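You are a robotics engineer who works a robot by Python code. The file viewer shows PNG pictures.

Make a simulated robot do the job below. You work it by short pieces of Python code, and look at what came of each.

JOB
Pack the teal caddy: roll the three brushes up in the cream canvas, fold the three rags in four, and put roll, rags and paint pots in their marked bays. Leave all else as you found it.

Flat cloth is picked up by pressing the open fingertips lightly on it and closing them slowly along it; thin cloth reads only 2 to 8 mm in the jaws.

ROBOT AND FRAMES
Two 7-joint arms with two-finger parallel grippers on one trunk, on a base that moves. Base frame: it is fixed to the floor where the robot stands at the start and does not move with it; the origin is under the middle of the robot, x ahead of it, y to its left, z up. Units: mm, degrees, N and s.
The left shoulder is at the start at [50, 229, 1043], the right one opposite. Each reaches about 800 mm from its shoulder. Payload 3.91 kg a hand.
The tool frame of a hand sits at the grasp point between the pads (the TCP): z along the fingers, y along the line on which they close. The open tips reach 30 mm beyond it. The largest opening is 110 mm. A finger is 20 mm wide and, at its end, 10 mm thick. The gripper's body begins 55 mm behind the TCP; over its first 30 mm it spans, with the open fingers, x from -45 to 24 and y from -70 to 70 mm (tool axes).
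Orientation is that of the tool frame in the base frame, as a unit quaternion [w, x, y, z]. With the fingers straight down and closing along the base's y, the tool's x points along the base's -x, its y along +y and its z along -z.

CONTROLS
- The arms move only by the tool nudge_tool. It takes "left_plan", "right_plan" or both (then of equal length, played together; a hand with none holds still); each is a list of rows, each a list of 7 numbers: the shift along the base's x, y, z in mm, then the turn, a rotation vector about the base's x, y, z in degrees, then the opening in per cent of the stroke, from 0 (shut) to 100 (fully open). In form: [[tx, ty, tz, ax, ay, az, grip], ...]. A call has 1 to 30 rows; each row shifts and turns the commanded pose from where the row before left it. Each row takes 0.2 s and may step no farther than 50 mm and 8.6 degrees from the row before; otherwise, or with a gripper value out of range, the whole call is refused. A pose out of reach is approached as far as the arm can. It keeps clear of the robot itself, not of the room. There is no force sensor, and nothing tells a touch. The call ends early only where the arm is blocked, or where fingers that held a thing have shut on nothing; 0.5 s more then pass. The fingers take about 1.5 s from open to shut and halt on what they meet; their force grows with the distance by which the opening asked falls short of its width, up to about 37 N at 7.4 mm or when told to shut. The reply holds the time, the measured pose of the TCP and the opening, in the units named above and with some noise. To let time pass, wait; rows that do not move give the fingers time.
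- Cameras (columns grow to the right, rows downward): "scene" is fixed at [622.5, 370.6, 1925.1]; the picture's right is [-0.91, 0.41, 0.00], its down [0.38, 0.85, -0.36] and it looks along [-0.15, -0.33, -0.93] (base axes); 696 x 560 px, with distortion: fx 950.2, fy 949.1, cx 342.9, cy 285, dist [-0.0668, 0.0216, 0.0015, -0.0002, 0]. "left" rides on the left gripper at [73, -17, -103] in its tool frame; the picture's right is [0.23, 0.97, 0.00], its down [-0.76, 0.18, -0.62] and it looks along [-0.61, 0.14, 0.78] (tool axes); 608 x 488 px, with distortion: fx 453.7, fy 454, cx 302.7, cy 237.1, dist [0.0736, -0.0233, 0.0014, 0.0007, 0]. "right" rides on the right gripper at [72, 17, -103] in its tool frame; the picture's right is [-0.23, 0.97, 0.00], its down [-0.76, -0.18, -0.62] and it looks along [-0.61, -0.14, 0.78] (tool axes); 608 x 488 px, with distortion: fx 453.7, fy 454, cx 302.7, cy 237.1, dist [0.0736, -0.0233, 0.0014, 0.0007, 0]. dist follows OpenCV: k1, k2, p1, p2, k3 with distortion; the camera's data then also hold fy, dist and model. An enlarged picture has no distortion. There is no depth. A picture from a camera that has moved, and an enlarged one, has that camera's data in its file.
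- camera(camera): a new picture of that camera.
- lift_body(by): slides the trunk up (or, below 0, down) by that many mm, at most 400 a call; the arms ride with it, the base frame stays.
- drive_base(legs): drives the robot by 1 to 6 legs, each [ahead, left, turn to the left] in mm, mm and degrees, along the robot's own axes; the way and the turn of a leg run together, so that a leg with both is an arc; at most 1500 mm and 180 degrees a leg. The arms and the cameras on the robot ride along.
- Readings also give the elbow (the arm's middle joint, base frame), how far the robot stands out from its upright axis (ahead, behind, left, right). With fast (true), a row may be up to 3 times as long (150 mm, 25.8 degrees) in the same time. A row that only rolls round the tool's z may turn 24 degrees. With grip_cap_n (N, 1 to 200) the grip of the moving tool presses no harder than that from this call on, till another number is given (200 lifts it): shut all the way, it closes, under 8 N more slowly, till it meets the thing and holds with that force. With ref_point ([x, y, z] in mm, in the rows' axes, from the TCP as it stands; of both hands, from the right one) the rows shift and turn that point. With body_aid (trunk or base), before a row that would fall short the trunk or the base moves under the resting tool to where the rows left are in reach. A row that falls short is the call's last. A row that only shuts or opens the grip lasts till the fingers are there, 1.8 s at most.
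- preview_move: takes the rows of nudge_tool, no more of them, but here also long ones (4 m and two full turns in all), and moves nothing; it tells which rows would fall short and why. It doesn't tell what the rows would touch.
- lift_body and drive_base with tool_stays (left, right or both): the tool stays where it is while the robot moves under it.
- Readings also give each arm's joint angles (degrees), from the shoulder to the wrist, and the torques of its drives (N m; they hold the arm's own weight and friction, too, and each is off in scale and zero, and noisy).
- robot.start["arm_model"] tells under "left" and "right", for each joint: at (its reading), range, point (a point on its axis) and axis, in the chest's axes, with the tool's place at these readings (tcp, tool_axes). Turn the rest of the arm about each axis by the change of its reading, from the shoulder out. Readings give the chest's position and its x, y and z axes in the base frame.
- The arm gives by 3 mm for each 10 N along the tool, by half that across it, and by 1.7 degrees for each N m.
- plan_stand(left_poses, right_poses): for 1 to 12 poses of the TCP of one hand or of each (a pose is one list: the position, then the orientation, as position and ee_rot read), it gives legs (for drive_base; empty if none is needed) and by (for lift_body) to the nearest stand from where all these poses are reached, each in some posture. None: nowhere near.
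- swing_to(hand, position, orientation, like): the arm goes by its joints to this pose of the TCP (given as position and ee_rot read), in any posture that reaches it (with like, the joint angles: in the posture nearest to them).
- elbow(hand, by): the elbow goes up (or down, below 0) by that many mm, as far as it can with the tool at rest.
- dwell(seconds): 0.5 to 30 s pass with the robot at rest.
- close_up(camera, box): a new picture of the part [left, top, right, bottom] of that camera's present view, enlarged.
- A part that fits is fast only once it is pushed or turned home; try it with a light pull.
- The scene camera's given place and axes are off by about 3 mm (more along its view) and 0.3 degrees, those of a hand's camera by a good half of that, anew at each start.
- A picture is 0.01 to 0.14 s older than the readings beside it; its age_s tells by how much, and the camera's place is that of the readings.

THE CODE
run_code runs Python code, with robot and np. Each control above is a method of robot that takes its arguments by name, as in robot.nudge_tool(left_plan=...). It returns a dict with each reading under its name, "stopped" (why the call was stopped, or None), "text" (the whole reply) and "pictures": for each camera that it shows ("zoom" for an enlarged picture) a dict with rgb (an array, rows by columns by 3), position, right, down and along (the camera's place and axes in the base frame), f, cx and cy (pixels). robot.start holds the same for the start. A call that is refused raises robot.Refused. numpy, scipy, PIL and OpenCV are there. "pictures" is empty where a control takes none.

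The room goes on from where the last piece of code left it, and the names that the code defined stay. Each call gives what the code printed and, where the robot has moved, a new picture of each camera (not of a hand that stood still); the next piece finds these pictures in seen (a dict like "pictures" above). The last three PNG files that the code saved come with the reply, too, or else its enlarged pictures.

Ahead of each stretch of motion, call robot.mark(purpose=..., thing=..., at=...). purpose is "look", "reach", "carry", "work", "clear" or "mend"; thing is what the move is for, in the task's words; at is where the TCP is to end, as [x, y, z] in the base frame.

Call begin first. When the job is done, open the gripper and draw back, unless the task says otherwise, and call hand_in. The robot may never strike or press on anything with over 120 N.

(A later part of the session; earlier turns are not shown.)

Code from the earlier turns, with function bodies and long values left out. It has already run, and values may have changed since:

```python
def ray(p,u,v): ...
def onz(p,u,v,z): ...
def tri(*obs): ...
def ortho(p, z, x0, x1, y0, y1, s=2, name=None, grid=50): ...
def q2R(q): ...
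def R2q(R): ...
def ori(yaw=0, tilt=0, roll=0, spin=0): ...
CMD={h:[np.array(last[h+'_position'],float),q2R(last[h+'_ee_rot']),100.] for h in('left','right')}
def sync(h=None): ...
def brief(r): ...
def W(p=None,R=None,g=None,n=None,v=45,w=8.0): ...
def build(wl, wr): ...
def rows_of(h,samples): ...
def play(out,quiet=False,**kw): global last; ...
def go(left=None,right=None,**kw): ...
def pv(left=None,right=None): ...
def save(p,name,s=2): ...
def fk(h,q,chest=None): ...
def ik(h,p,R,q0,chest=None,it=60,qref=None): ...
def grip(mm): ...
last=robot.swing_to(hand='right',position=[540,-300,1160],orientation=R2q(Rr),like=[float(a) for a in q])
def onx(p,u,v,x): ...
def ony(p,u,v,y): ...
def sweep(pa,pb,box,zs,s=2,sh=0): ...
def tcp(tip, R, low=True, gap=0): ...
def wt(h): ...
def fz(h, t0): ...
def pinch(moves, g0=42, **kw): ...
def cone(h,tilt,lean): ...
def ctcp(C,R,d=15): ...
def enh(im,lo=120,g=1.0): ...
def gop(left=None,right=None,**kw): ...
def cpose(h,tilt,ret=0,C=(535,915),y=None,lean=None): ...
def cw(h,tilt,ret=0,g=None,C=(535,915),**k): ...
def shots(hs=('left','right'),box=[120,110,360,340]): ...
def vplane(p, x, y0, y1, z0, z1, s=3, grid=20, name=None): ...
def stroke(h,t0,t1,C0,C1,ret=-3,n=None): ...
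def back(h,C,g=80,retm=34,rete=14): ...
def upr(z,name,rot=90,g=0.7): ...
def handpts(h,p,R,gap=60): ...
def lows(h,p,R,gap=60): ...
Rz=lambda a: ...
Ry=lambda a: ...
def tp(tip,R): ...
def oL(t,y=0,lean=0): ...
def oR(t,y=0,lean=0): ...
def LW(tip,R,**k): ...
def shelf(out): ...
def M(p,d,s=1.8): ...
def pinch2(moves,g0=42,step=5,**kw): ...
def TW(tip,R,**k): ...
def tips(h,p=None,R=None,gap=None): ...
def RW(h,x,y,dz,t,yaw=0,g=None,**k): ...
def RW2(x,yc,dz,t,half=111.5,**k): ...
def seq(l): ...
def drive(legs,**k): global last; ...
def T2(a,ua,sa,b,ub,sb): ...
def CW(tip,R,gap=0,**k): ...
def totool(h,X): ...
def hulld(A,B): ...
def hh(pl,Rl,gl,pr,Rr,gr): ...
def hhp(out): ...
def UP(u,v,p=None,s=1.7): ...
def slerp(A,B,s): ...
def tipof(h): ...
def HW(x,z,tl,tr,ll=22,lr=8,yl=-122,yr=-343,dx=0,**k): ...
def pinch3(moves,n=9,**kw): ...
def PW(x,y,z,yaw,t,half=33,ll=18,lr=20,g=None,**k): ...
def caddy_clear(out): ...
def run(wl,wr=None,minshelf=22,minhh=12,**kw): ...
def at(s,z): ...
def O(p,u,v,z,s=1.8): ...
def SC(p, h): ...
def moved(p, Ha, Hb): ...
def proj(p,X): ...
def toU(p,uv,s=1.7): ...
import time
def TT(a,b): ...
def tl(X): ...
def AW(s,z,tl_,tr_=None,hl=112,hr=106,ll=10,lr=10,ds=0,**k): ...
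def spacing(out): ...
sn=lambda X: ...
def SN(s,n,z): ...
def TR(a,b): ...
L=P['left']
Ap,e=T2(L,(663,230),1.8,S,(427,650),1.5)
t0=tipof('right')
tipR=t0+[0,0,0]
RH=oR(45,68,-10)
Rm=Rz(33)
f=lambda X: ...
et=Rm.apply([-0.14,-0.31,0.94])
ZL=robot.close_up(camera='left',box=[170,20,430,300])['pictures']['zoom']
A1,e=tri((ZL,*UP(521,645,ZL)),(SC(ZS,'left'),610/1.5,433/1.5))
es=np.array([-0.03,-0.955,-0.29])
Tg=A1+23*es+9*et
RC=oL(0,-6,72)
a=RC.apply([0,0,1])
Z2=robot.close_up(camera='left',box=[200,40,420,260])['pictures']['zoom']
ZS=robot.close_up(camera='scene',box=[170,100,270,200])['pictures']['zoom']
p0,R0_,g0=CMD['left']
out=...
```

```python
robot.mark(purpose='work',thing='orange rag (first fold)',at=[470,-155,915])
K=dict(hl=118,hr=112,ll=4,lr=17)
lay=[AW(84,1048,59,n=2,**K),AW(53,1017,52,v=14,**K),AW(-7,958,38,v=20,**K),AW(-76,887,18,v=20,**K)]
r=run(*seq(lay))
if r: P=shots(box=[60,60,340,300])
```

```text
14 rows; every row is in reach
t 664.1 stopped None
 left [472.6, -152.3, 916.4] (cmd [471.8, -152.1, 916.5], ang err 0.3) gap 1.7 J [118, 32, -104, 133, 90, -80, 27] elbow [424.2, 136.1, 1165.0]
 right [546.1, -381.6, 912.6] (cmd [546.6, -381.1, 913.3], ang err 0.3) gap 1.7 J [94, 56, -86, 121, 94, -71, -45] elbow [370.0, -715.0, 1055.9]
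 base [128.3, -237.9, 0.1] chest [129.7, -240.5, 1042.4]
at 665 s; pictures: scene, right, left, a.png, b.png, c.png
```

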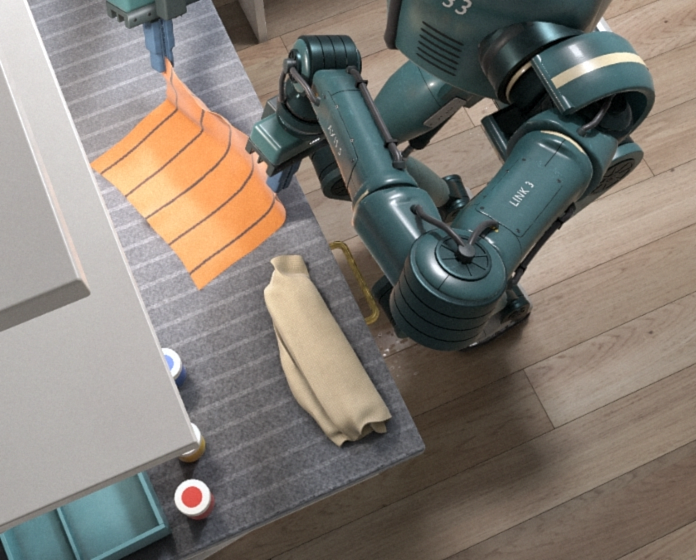

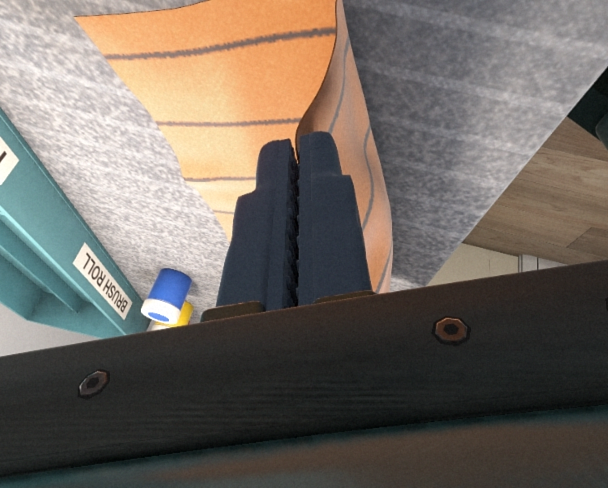

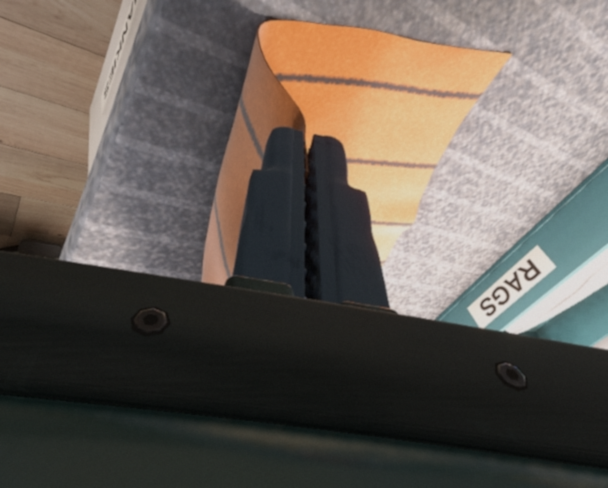

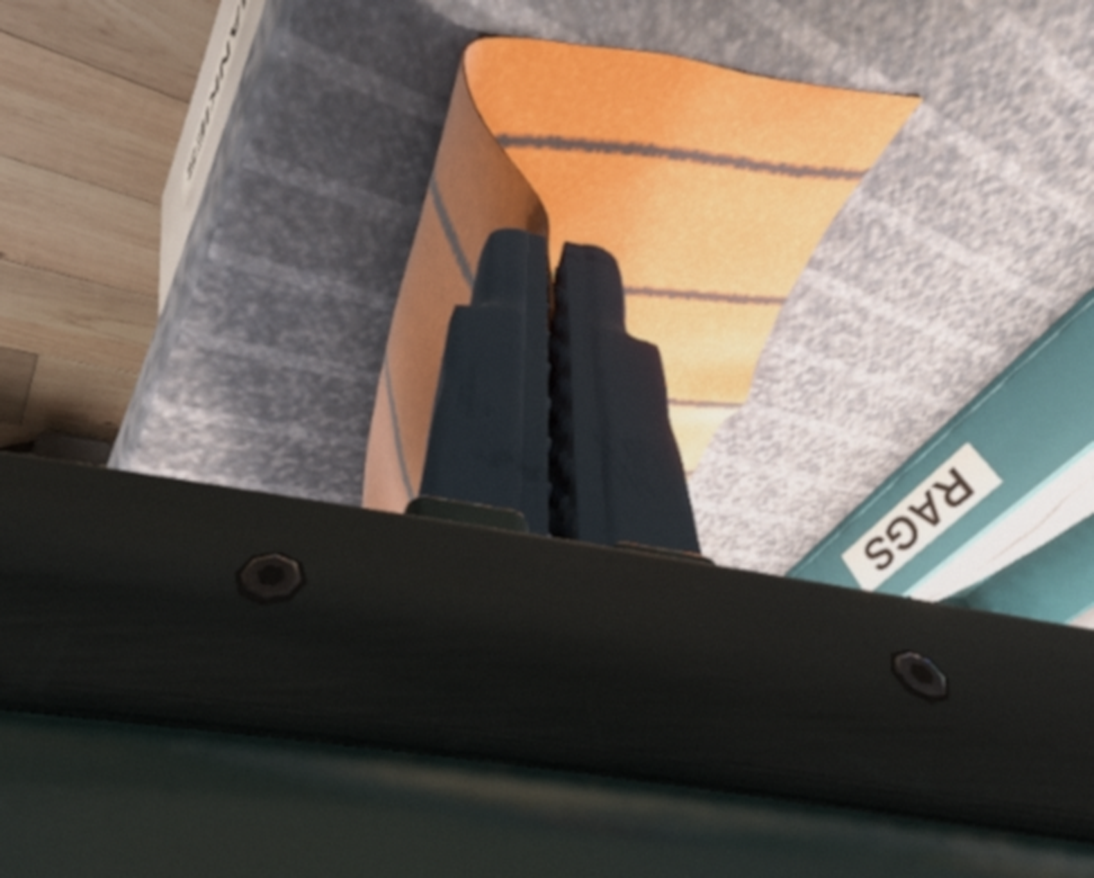

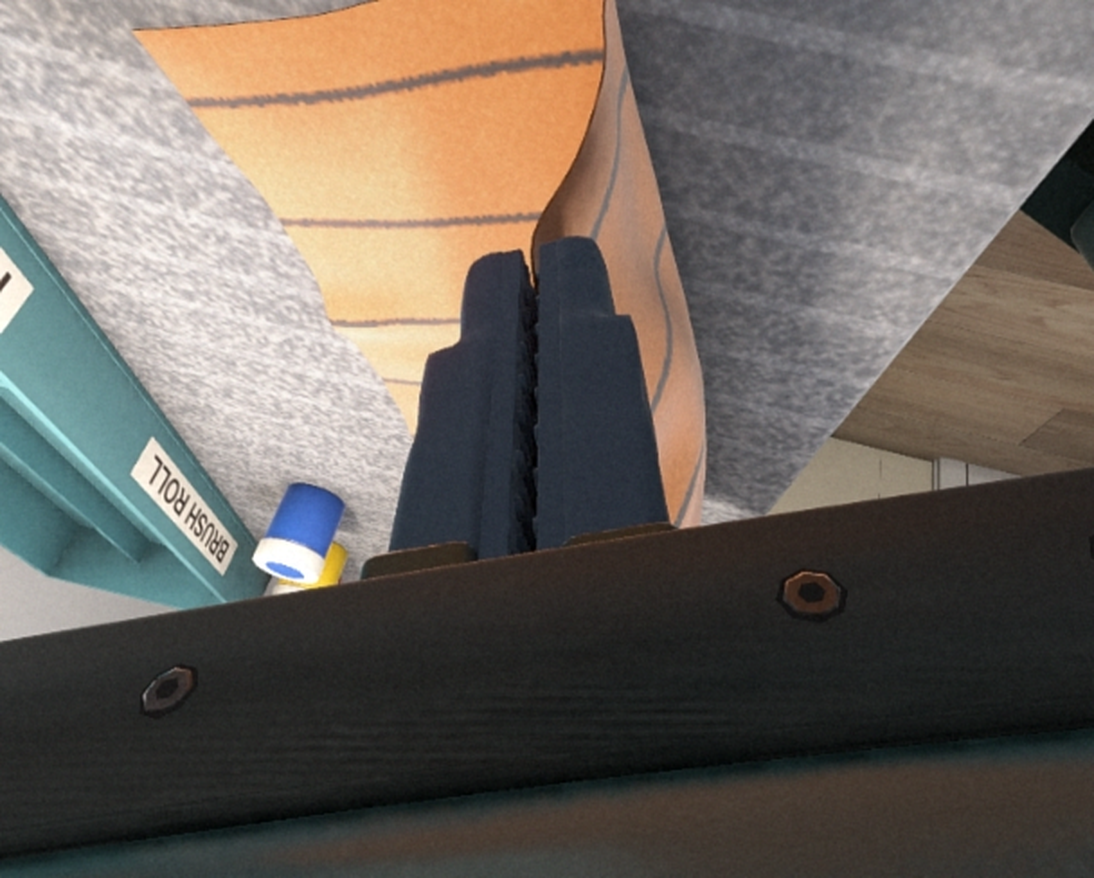

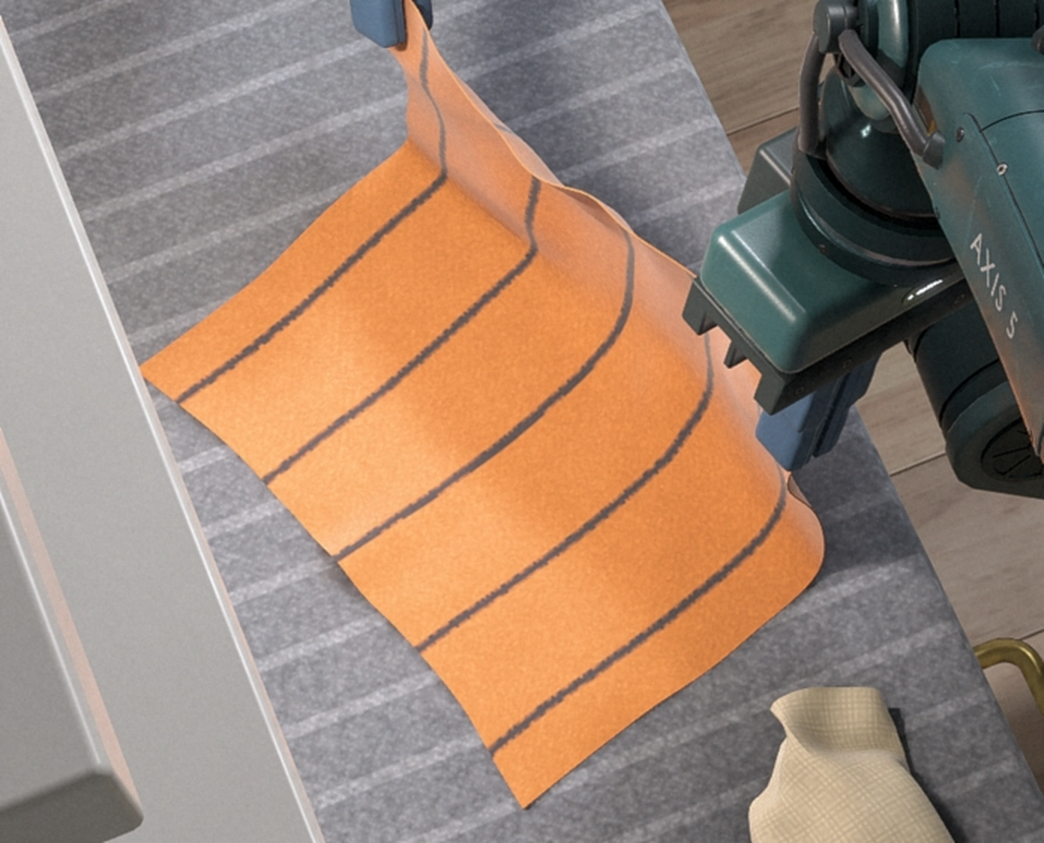

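```python
SL=SC(P['z'],'left');SR=SC(P['z'],'right')
print('left corner',sn(O(P['left'],920,97,802)),sn(O(SL,525,808,802,1.5)))
print('right corner',sn(O(P['right'],133,30,800)),sn(O(SR,138,368,800,1.5)))
print('edge',[sn(O(SL,u,v,802,1.5)) for u,v in[(493,752),(418,652),(335,560),(265,483),(178,402)]])
print('edge L',[sn(O(P['left'],u,v,802)) for u,v in[(865,176),(787,301),(743,405)]],'R',[sn(O(P['right'],u,v,800)) for u,v in[(187,102),(280,222),(332,323)]])
print('bend left',sn(O(P['left'],470,45,808)),sn(O(SL,822,560,810,1.5)),'bend right',sn(O(SR,408,142,803,1.5)),sn(O(SR,533,248,803,1.5)))
print('side left',sn(O(P['left'],600,47,802)),'side right',sn(O(P['right'],370,3,800)))
```

```text
left corner (68.8, 128.9) (67.1, 128.6)
right corner (65.0, -116.7) (66.2, -115.3)
edge [(62.1, 103.6), (57.8, 53.8), (57.7, 3.4), (57.8, -39.8), (61.7, -89.5)]
edge L [(64.4, 103.1), (59.7, 54.1), (64.6, 2.4)] R [(63.0, -94.0), (57.5, -46.4), (63.7, 8.0)]
bend left (-73.5, 130.1) (-76.1, 128.6) bend right (-72.3, -123.5) (-78.9, -53.4)
side left (-38.0, 131.7) side right (-10.9, -119.6)
at 665 s; pictures: none, as the robot has not moved
```

```python
robot.mark(purpose='work',thing='orange rag (first fold)',at=[585,-115,840])
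K=dict(hl=120,hr=110,ll=4,lr=17)
fold=[AW(-42,876,6,ds=1,v=15,**K),AW(-10,850,-6,ds=2,v=14,**K),AW(13,824,-14,ds=3,v=12,**K),AW(22,811,-16,ds=3,v=8,**K)]
r=run(*seq(fold))
if r: P=shots(box=[60,60,340,300])
```

```text
14 rows; every row is in reach
t 667.8 stopped None
 left [584.0, -114.0, 841.4] (cmd [583.9, -113.6, 840.8], ang err 0.3) gap 1.7 J [98, 34, -104, 91, 113, -81, -19] elbow [445.1, 147.0, 1072.1]
 right [652.2, -344.8, 837.1] (cmd [652.3, -344.6, 837.6], ang err 0.4) gap 1.7 J [88, 21, -92, 61, 111, -95, -65] elbow [475.9, -561.0, 1029.9]
 base [128.3, -237.9, 0.1] chest [129.5, -240.6, 1042.2]
at 668 s; pictures: scene, right, left, a.png, b.png, c.png
```

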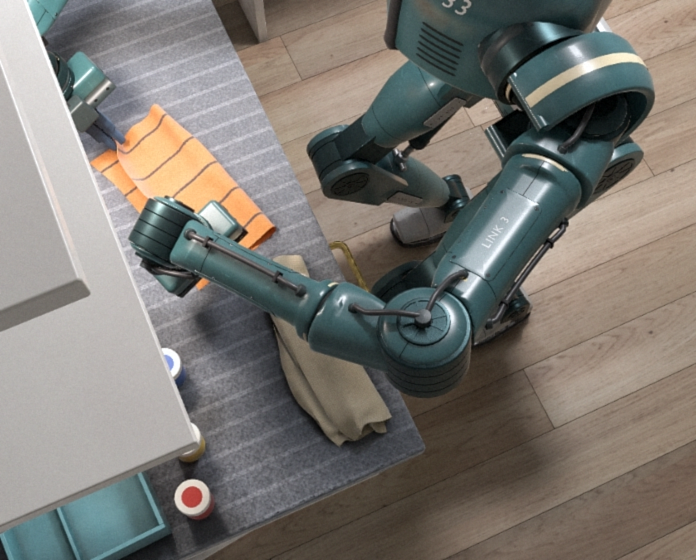

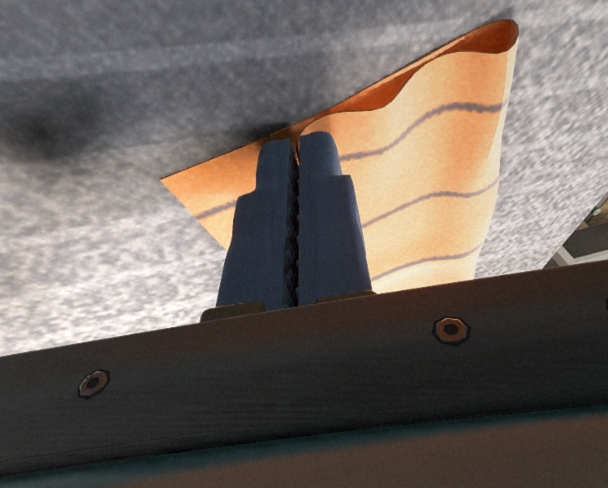

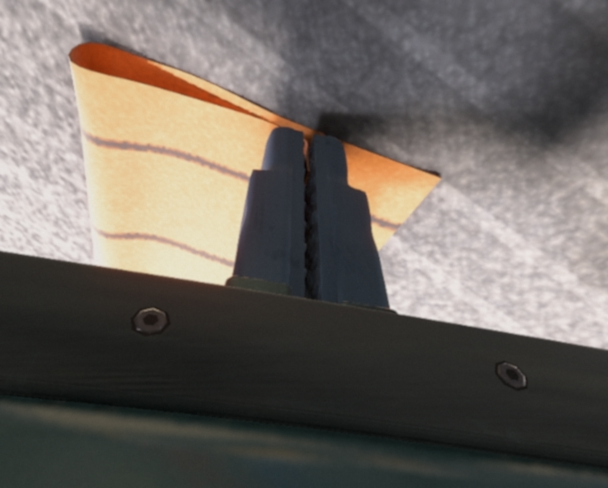

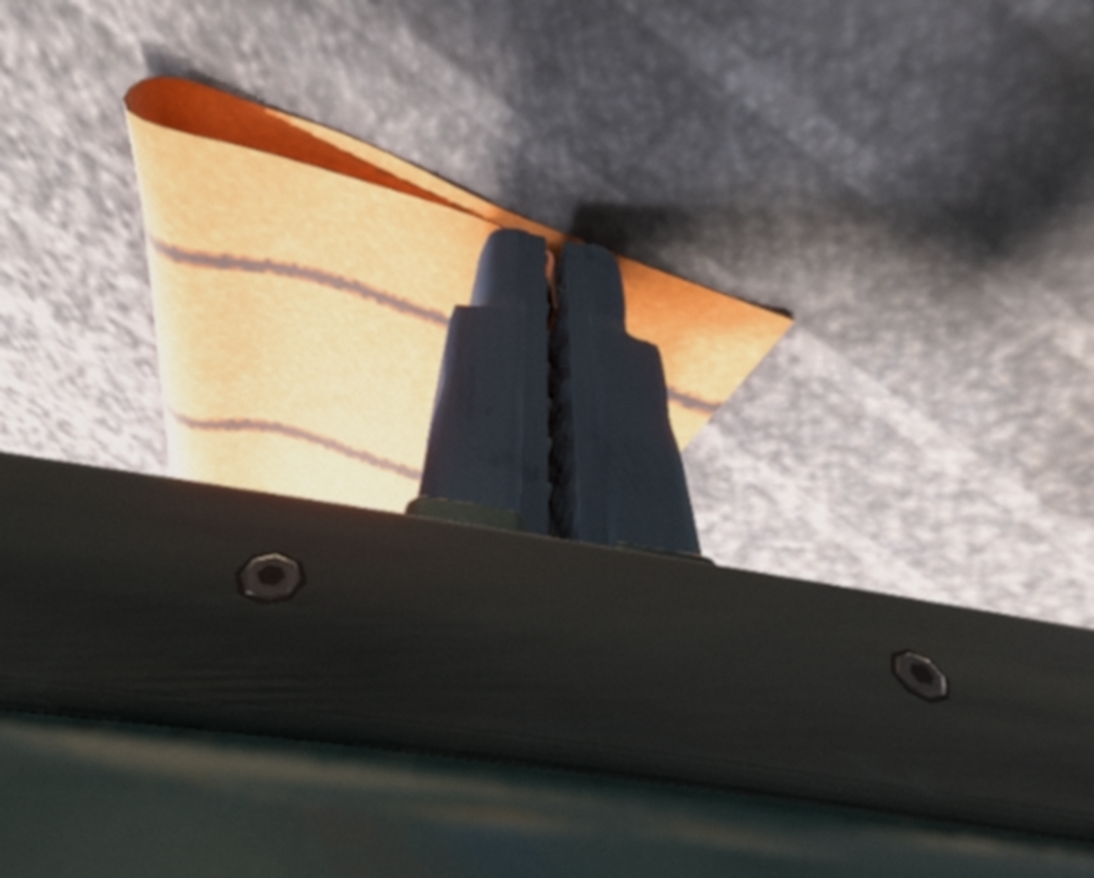

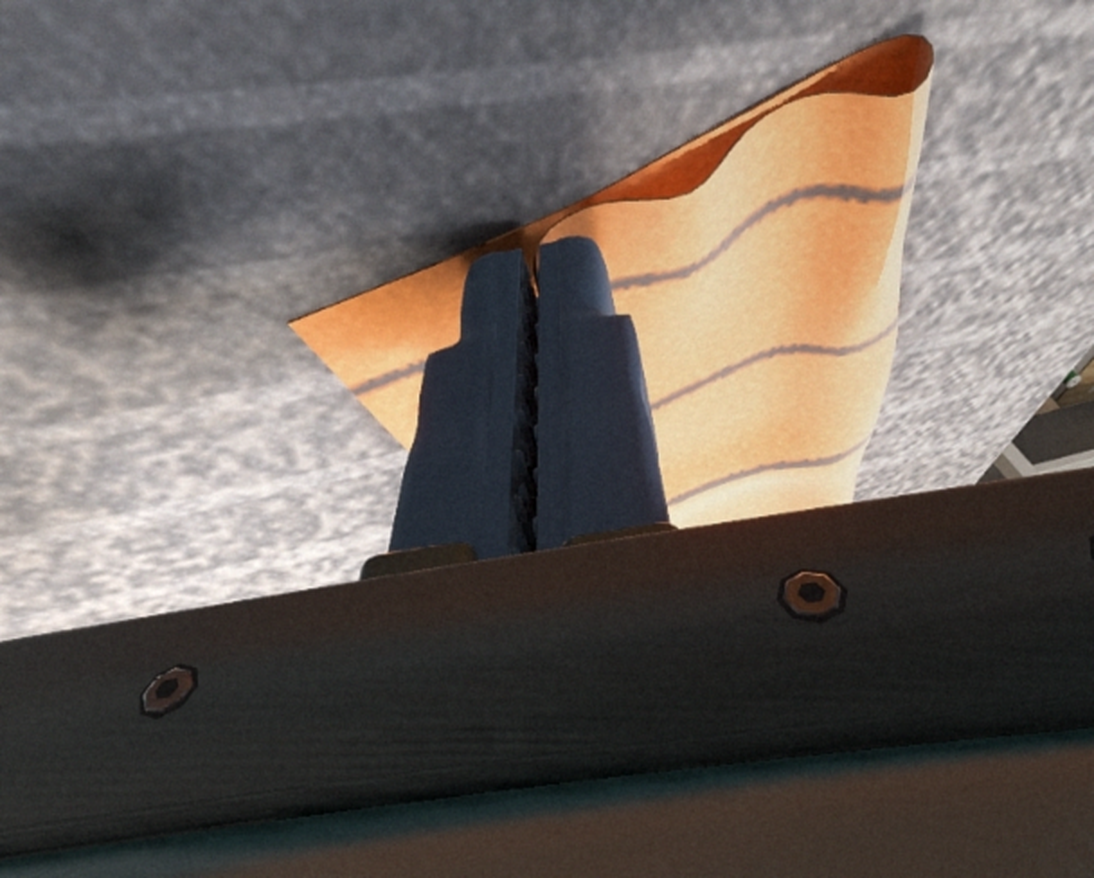

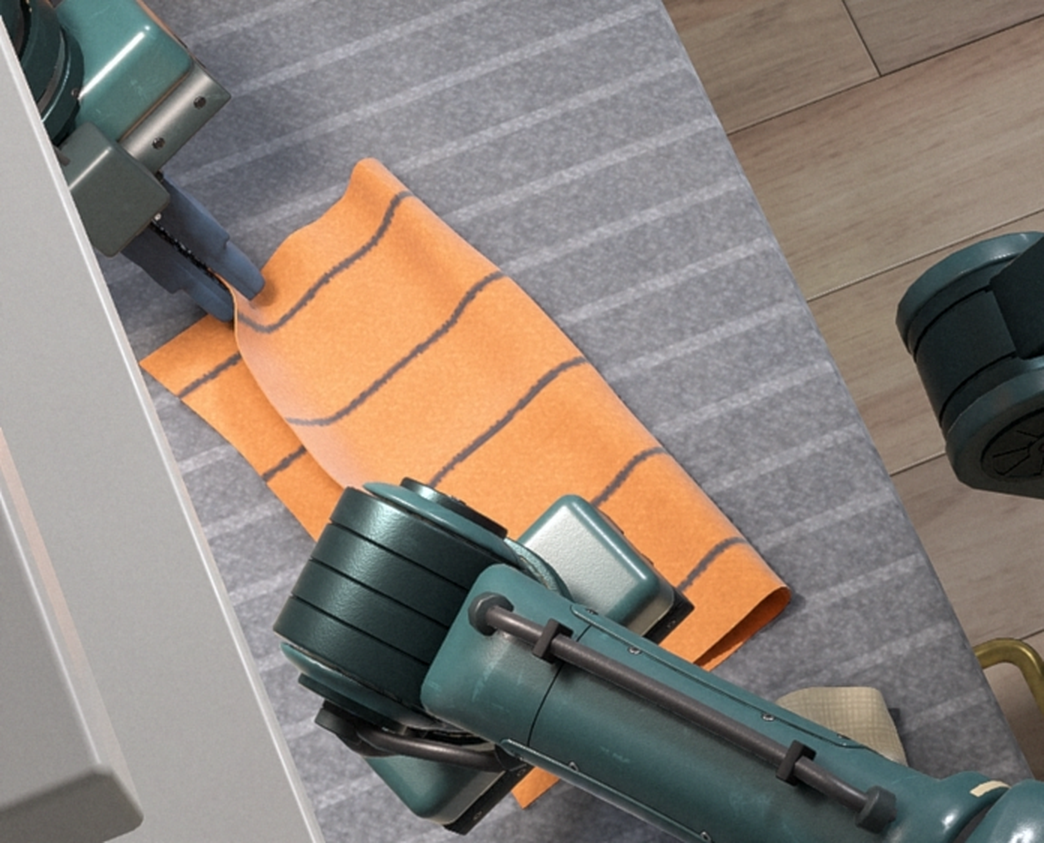

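```python
SR=SC(P['z'],'right')
for n,(u,v,z) in dict(fold1=(410,195,811),fold2=(503,274,811),fold3=(585,361,811),fold4=(665,453,811),fold5=(745,541,811),low2=(265,480,801),top2=(287,422,815),top2b=(287,422,825),top_mid=(345,485,812),top2_low=(335,420,804)).items(): print(n,sn(O(SR,u,v,z,1.5)))
print('R loop',sn(O(P['right'],932,55,808)),'L loop',sn(O(P['left'],124,100,811)))
```

```text
fold1 (-56.0, -99.3)
fold2 (-61.0, -47.8)
fold3 (-60.6, 2.5)
fold4 (-58.3, 52.9)
fold5 (-57.1, 100.9)
low2 (59.1, -44.0)
top2 (40.2, -50.3)
top2b (41.8, -44.8)
top_mid (39.6, -16.4)
top2_low (24.3, -44.9)
R loop (-57.1, -123.1) L loop (-59.5, 125.2)
at 668 s; pictures: none, as the robot has not moved
```

```python
robot.mark(purpose='clear',thing='orange rag',at=[640,-212,885])
rel=[AW(22,811,-16,ds=3,g=grip(16),n=2,**K),AW(27,824,-16,ds=3,g=grip(20),n=2,**K),AW(32,855,-10,ds=3,g=grip(30),n=2,**K)]
wl,wr=seq(rel)
wl+=[TW((618,-160,878),oL(0,-25,12),g=grip(50),v=30),TW(SN(52,5,855),oL(0,-72,16),g=grip(54),v=30)]
wr+=[TW((600,-325,878),oR(0,-25,17),g=grip(50),v=30),TW(SN(-40,4,860),oR(0,-72,18),g=grip(54),v=30)]
out=build(wl,wr);shelf(out);hhp(out)
r=run(out)
if r:
    P=shots(box=None)
    ZL=robot.close_up(camera='left',box=[150,0,470,190])['pictures']['zoom'];upr(ZL,'c.png',0,0.7)
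```

```text
left shelf clearance 90
right shelf clearance 101
hand-hand (49, 'body', 'body', 16)
18 rows; every row is in reach
t 672.5 stopped None
 left [645.5, -217.6, 884.4] (cmd [645.8, -216.6, 883.8], ang err 0.5) gap 52.4 J [95, 9, -94, 59, 111, -96, -112] elbow [488.0, 16.0, 1067.1]
 right [541.6, -251.7, 887.7] (cmd [541.9, -251.4, 888.5], ang err 0.3) gap 53.4 J [104, 22, -99, 114, 83, -76, 76] elbow [467.0, -567.1, 1111.2]
 base [128.3, -237.9, 0.1] chest [129.6, -240.9, 1042.1]
at 672 s; pictures: scene, right, left, a.png, b.png, c.png
```

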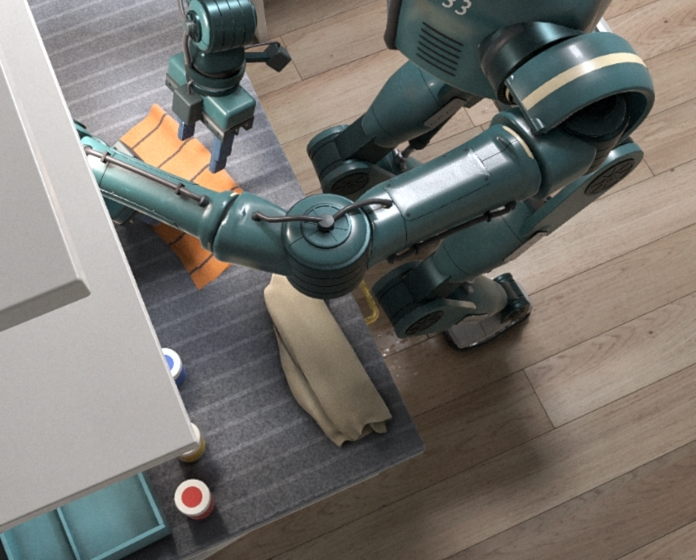

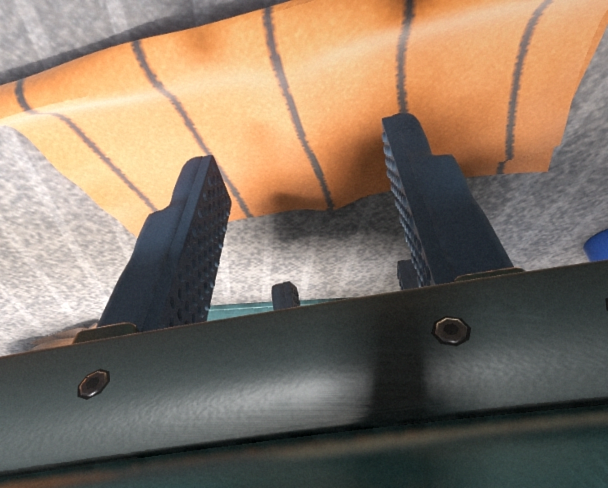

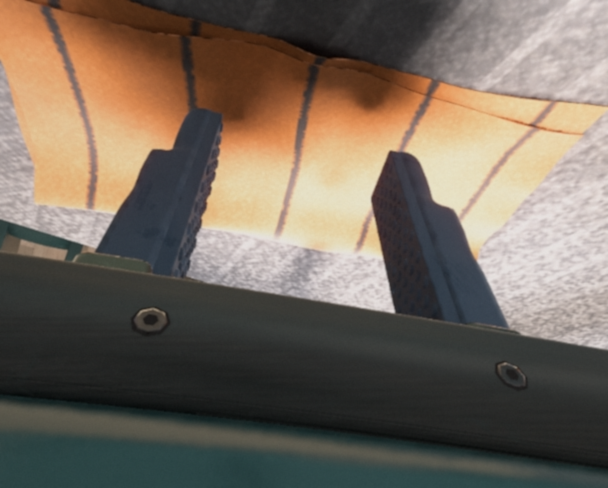

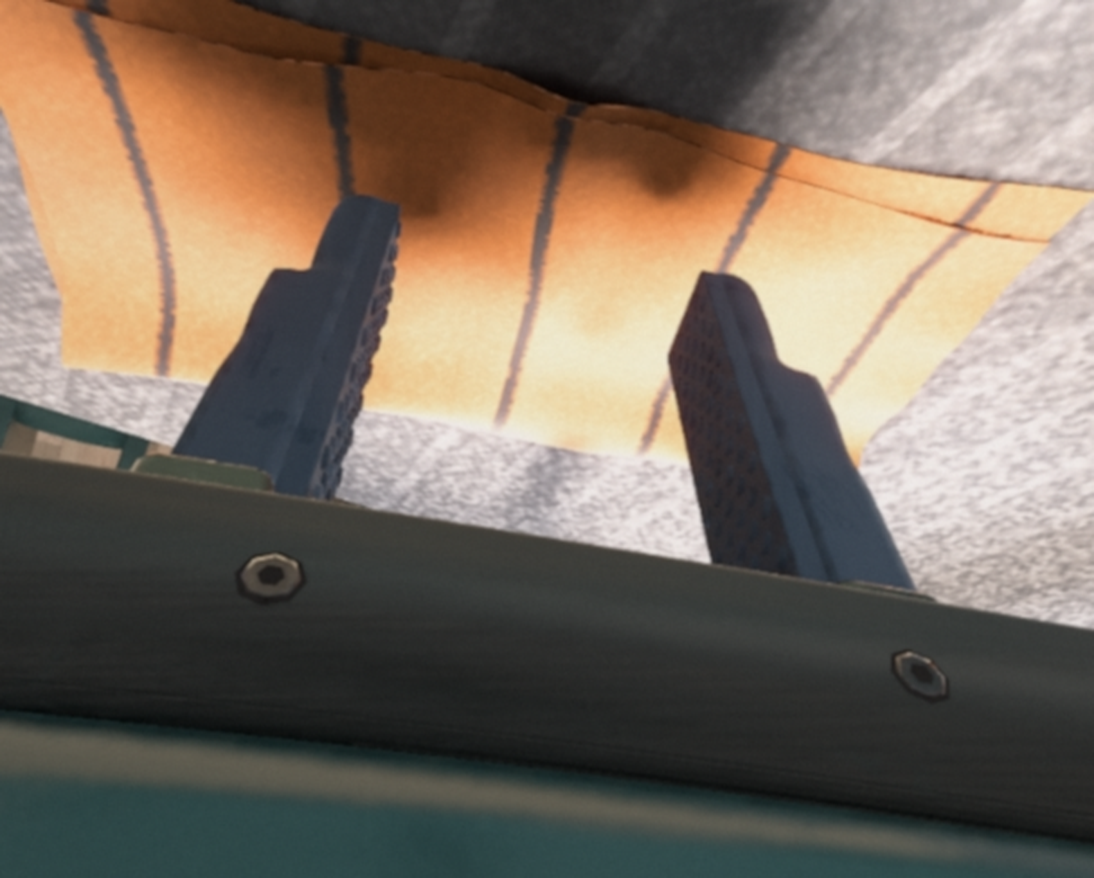

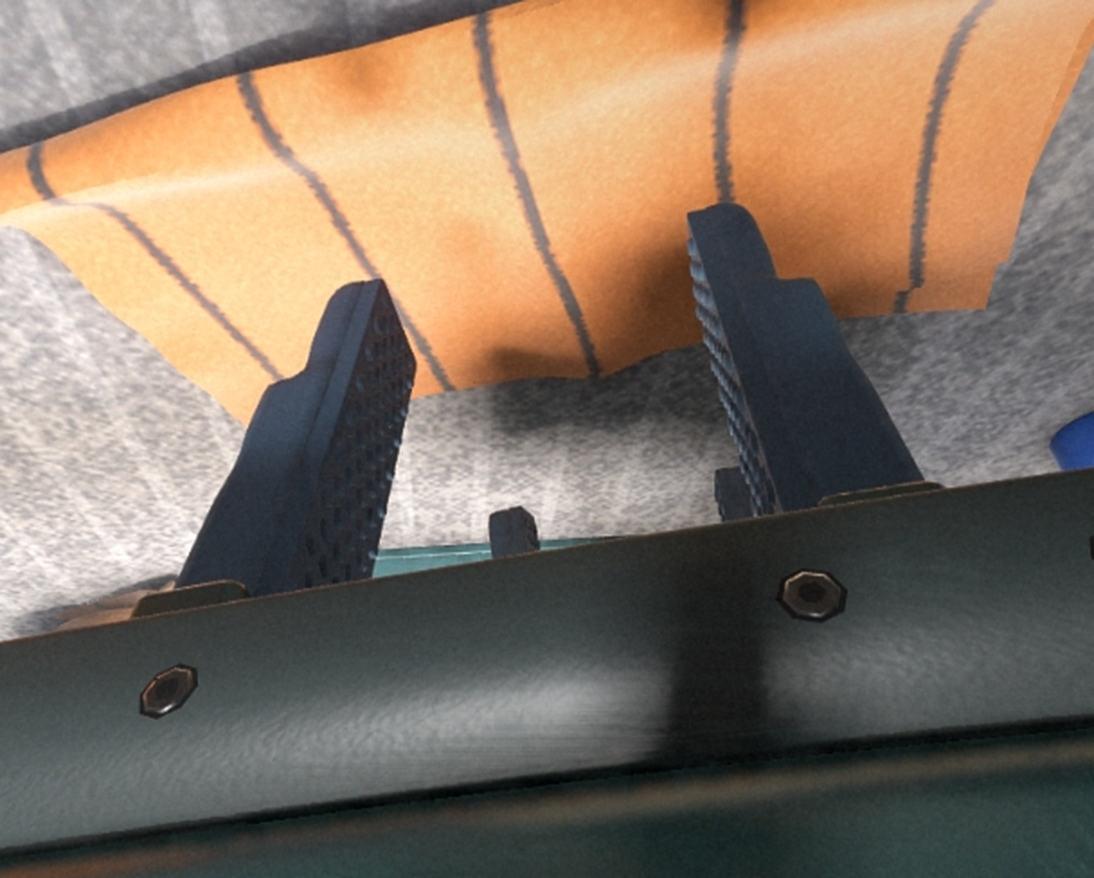

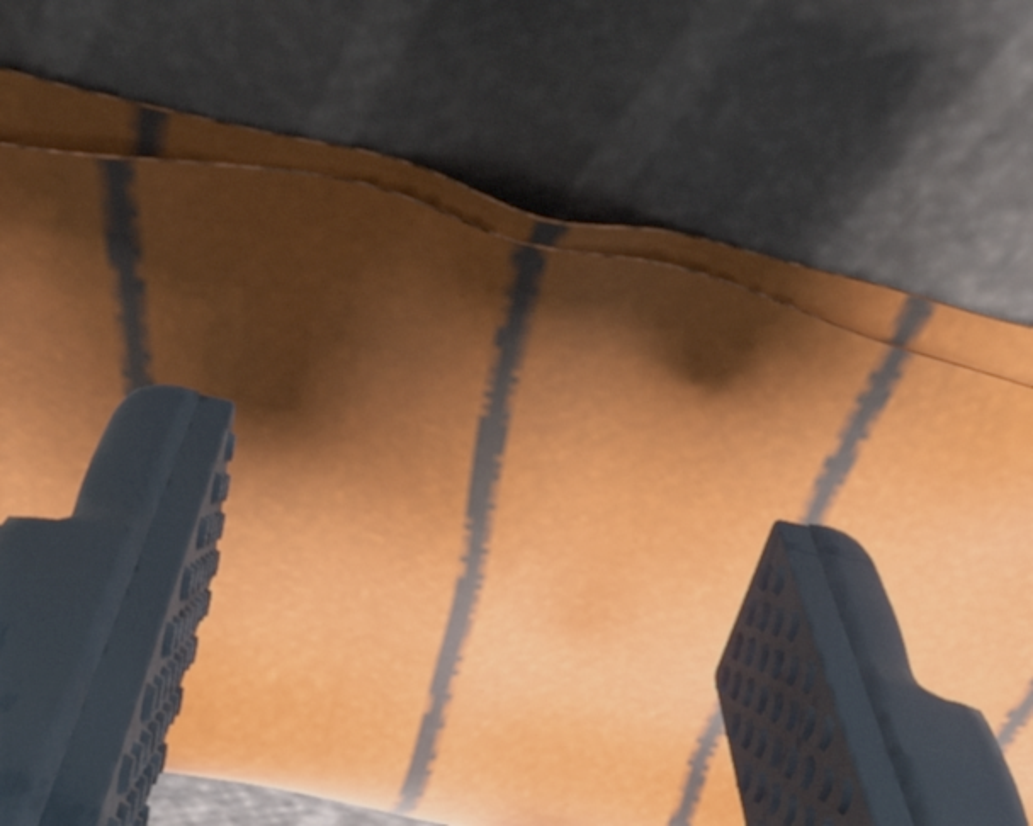

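```python
for n,(u,v,z) in dict(low4=(150,106,802),top4=(118,158,803.7),low_a=(230,123,802),top_a=(230,164,803.7),low_b=(320,142,802),top_b=(320,176,803.7),low3=(550,222,807),top3=(530,246,809),low_c=(780,258,802),top_c=(770,294,803.7),low_d=(850,277,802),top_d=(835,325,803.7),low2=(922,297,802),top2=(900,347,803.7),s3=(470,560,804)).items(): print(n,sn(onz(ZL,u/1.7,v/1.7,z)))
for n,(u,v,z) in dict(fold3=(482,14,808),fold2=(243,73,808),s3=(510,150,806),s3b=(555,275,803)).items(): print('R',n,sn(O(P['right'],u,v,z)))
print('L fold',sn(O(P['left'],500,425,816)),sn(O(P['left'],645,452,816)))
```

```text
low4 (58.1, 49.4)
top4 (51.7, 52.6)
low_a (58.3, 40.2)
top_a (54.3, 39.6)
low_b (58.6, 29.7)
top_b (55.4, 29.1)
low3 (58.4, 1.9)
top3 (56.1, 3.6)
low_c (57.5, -27.2)
top_c (53.5, -27.3)
low_d (57.2, -36.4)
top_d (51.3, -36.8)
low2 (56.8, -46.1)
top2 (50.3, -46.0)
s3 (-1.5, -0.5)
R fold3 (-64.5, 0.9)
R fold2 (-64.5, -49.0)
R s3 (-31.6, -2.0)
R s3b (13.8, -0.6)
L fold (-48.4, -0.7) (-49.3, -48.0)
at 672 s; pictures: none, as the robot has not moved
```

```python
RLf=oL(0,-72.8,16);RRf=oR(0,-72.5,18)
robot.mark(purpose='reach',thing='orange rag (second fold)',at=list(SN(53,2,829).round()))
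r=run([TW(SN(46,2,828),RLf,g=grip(79),v=14),TW(SN(45,2,809),RLf,v=12),TW(SN(44.8,2,800.5),RLf,v=5)],
      [TW(SN(-46,0,832),RRf,g=grip(78),v=14),TW(SN(-46,0,809),RRf,v=12),TW(SN(-46,0,798.5),RRf,v=5)])
for h in('left','right'): print(np.array(last[h+'_position'])-CMD[h][0])
ZL=robot.close_up(camera='left',box=[120,50,490,230])['pictures']['zoom'];upr(ZL,'a.png',0,0.7)
ZR=robot.close_up(camera='right',box=[120,30,490,230])['pictures']['zoom'];upr(ZR,'b.png',0,0.8)
```

```text
8 rows; every row is in reach
t 674.2 stopped None
 left [640.1, -221.8, 835.0] (cmd [639.9, -221.8, 829.3], ang err 0.1) gap 79.2 J [90, 8, -95, 60, 108, -92, -112] elbow [489.2, 15.1, 1040.1]
 right [536.9, -257.5, 831.1] (cmd [537.4, -257.0, 827.0], ang err 0.3) gap 77.5 J [98, 22, -104, 115, 74, -73, 79] elbow [471.8, -568.0, 1079.1]
 base [128.3, -237.9, 0.1] chest [128.5, -240.8, 1042.4]
[0.21139    0.00868007 5.66214912]
[-0.50995788 -0.49752219  4.06830451]
at 674 s; pictures: scene, right, left, a.png, b.png
```

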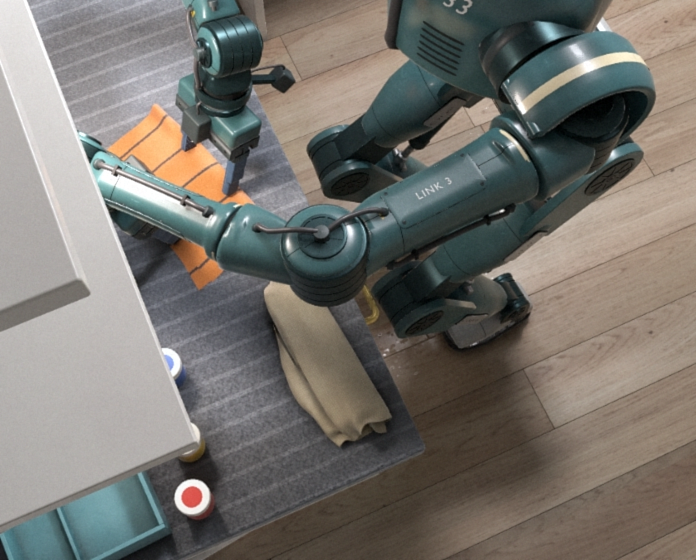

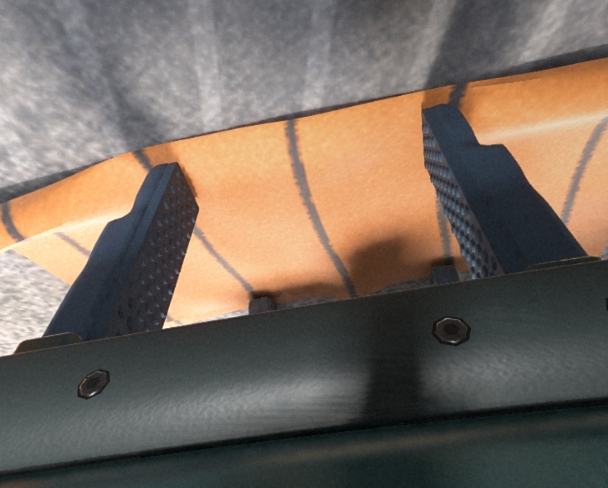

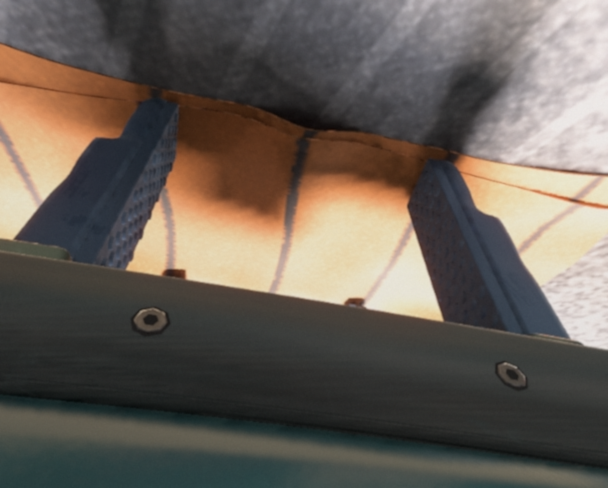

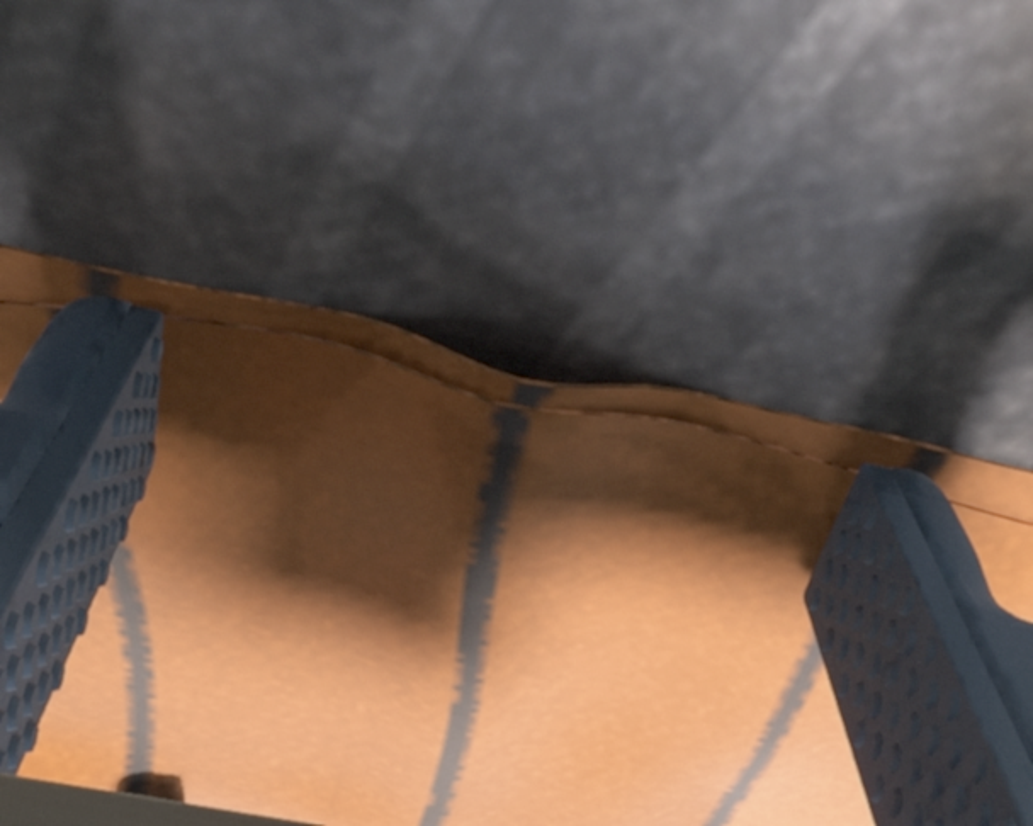

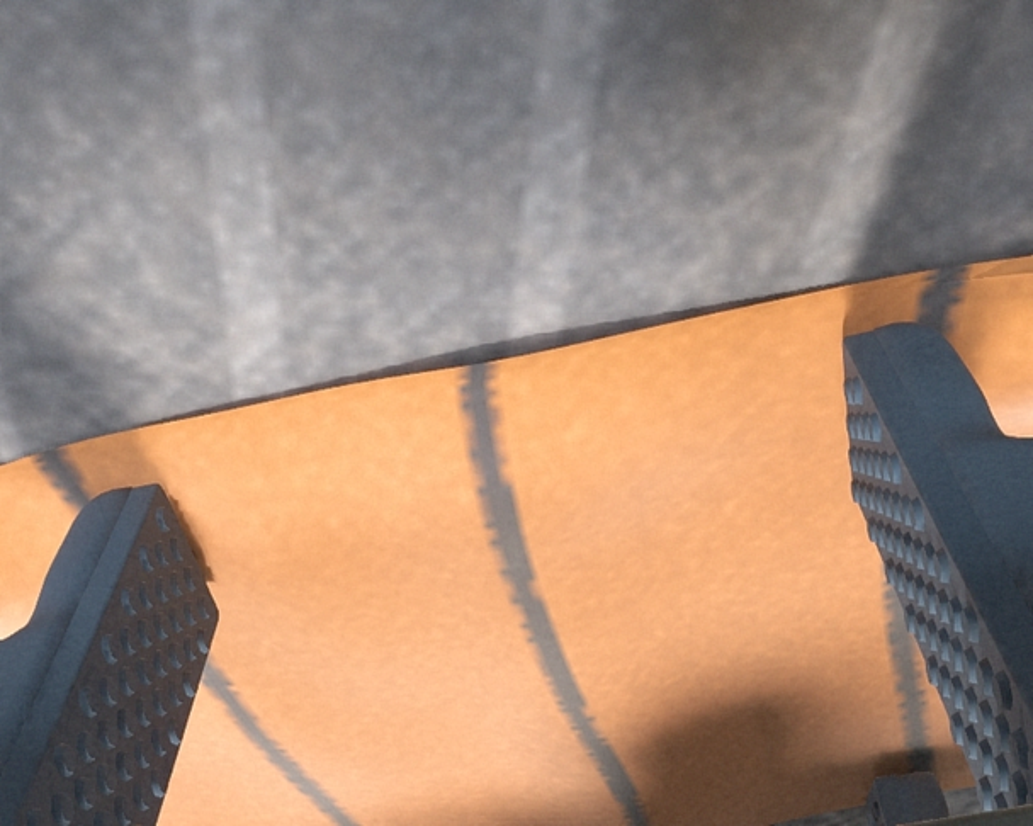

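```python
RLf=oL(0,-72.8,25)
out=build([TW(SN(45.5,2,809),oL(0,-72.8,19),n=1),TW(SN(47.2,2,810),RLf,n=1),TW(SN(47.2,2,802),RLf,n=2)],None)
r=run(out)
for h in('left','right'): print(np.array(last[h+'_position'])-CMD[h][0])
ZL=robot.close_up(camera='left',box=[120,50,490,230])['pictures']['zoom'];upr(ZL,'a.png',0,0.7)
```

```text
4 rows; every row is in reach
t 675.3 stopped None
 left [646.2, -219.9, 835.0] (cmd [646.4, -219.8, 829.2], ang err 0.3) gap 79.2 J [88, 4, -95, 46, 114, -98, -120] elbow [490.0, -9.9, 1031.1]
 right [536.8, -257.4, 831.0] (cmd [537.4, -257.0, 827.0], ang err 0.6) gap 77.5 J [98, 22, -104, 115, 74, -73, 79] elbow [473.1, -566.9, 1079.0]
 base [128.4, -237.9, 0.1] chest [128.3, -240.7, 1042.9]
[-0.18337601 -0.13686383  5.81076639]
[-0.60995788 -0.39752219  3.96830451]
at 675 s; pictures: scene, left, a.png
```

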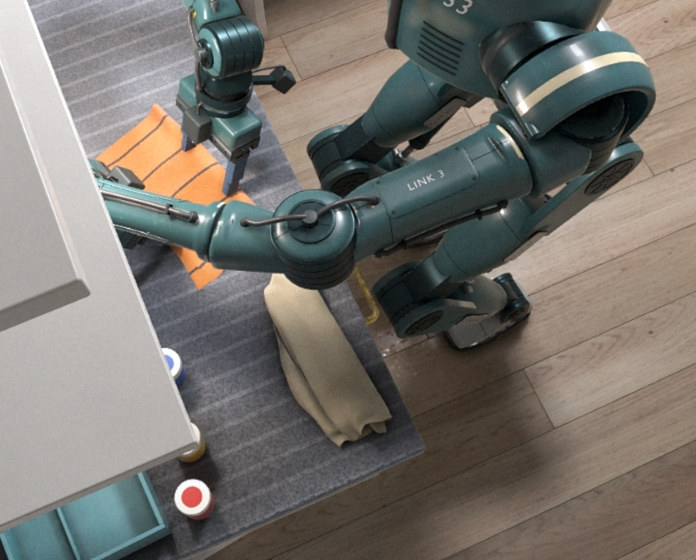

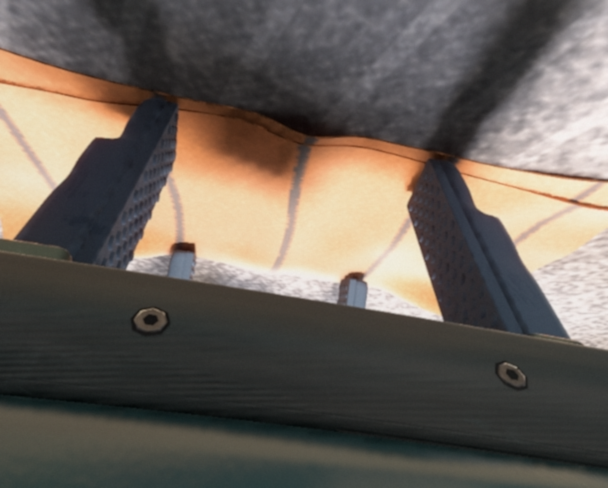

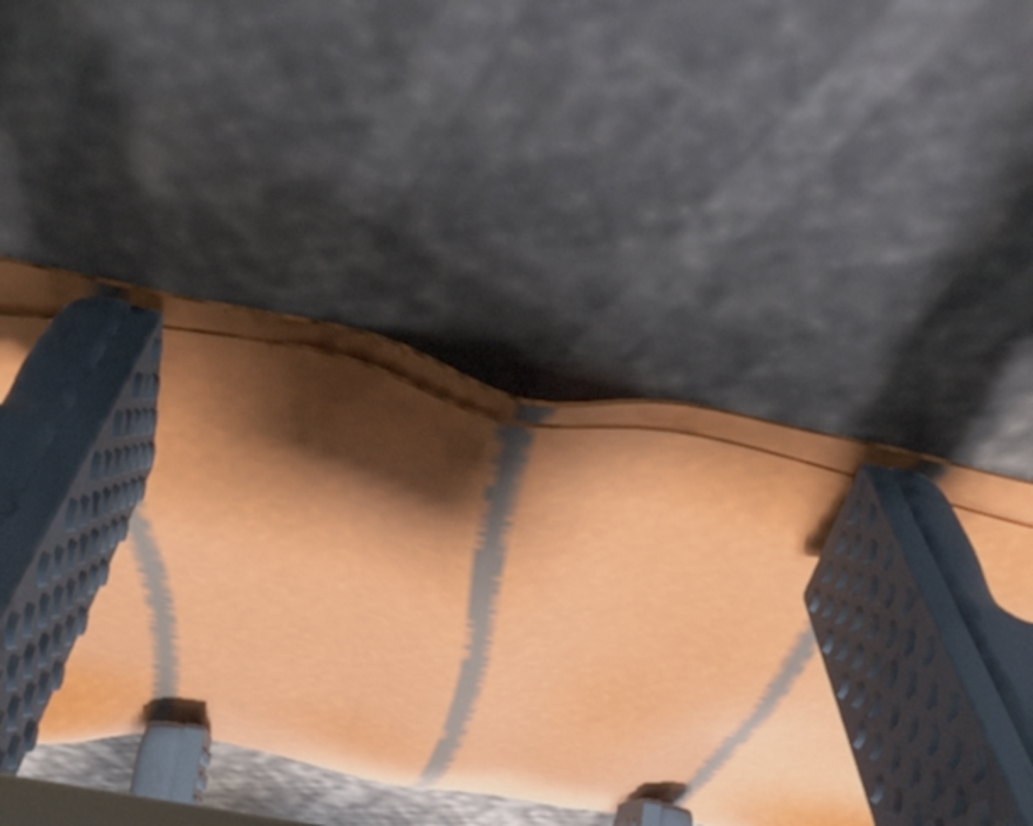

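```python
robot.mark(purpose='work',thing='orange rag (second fold)',at=list(SN(60,2,832).round()))
r=pinch3({'left':(0,0,2.5),'right':(0,0,0.8)},n=5)
P=shots(box=None)
ZL=robot.close_up(camera='left',box=[150,60,470,300])['pictures']['zoom'];upr(ZL,'c.png',0,0.7)
```

```text
t 683.7 stopped None
 left [645.8, -220.2, 835.0] (cmd [646.4, -219.8, 831.7], ang err 0.8) gap 3.7 J [88, 4, -95, 46, 114, -98, -120] elbow [490.2, -8.9, 1029.9]
 right [537.2, -257.4, 830.9] (cmd [537.4, -257.0, 827.8], ang err 0.3) gap 3.7 J [98, 22, -104, 115, 74, -73, 79] elbow [471.9, -569.0, 1077.0]
 base [128.3, -237.9, 0.1] chest [128.8, -240.7, 1042.6]
at 684 s; pictures: scene, right, left, a.png, b.png, c.png
```

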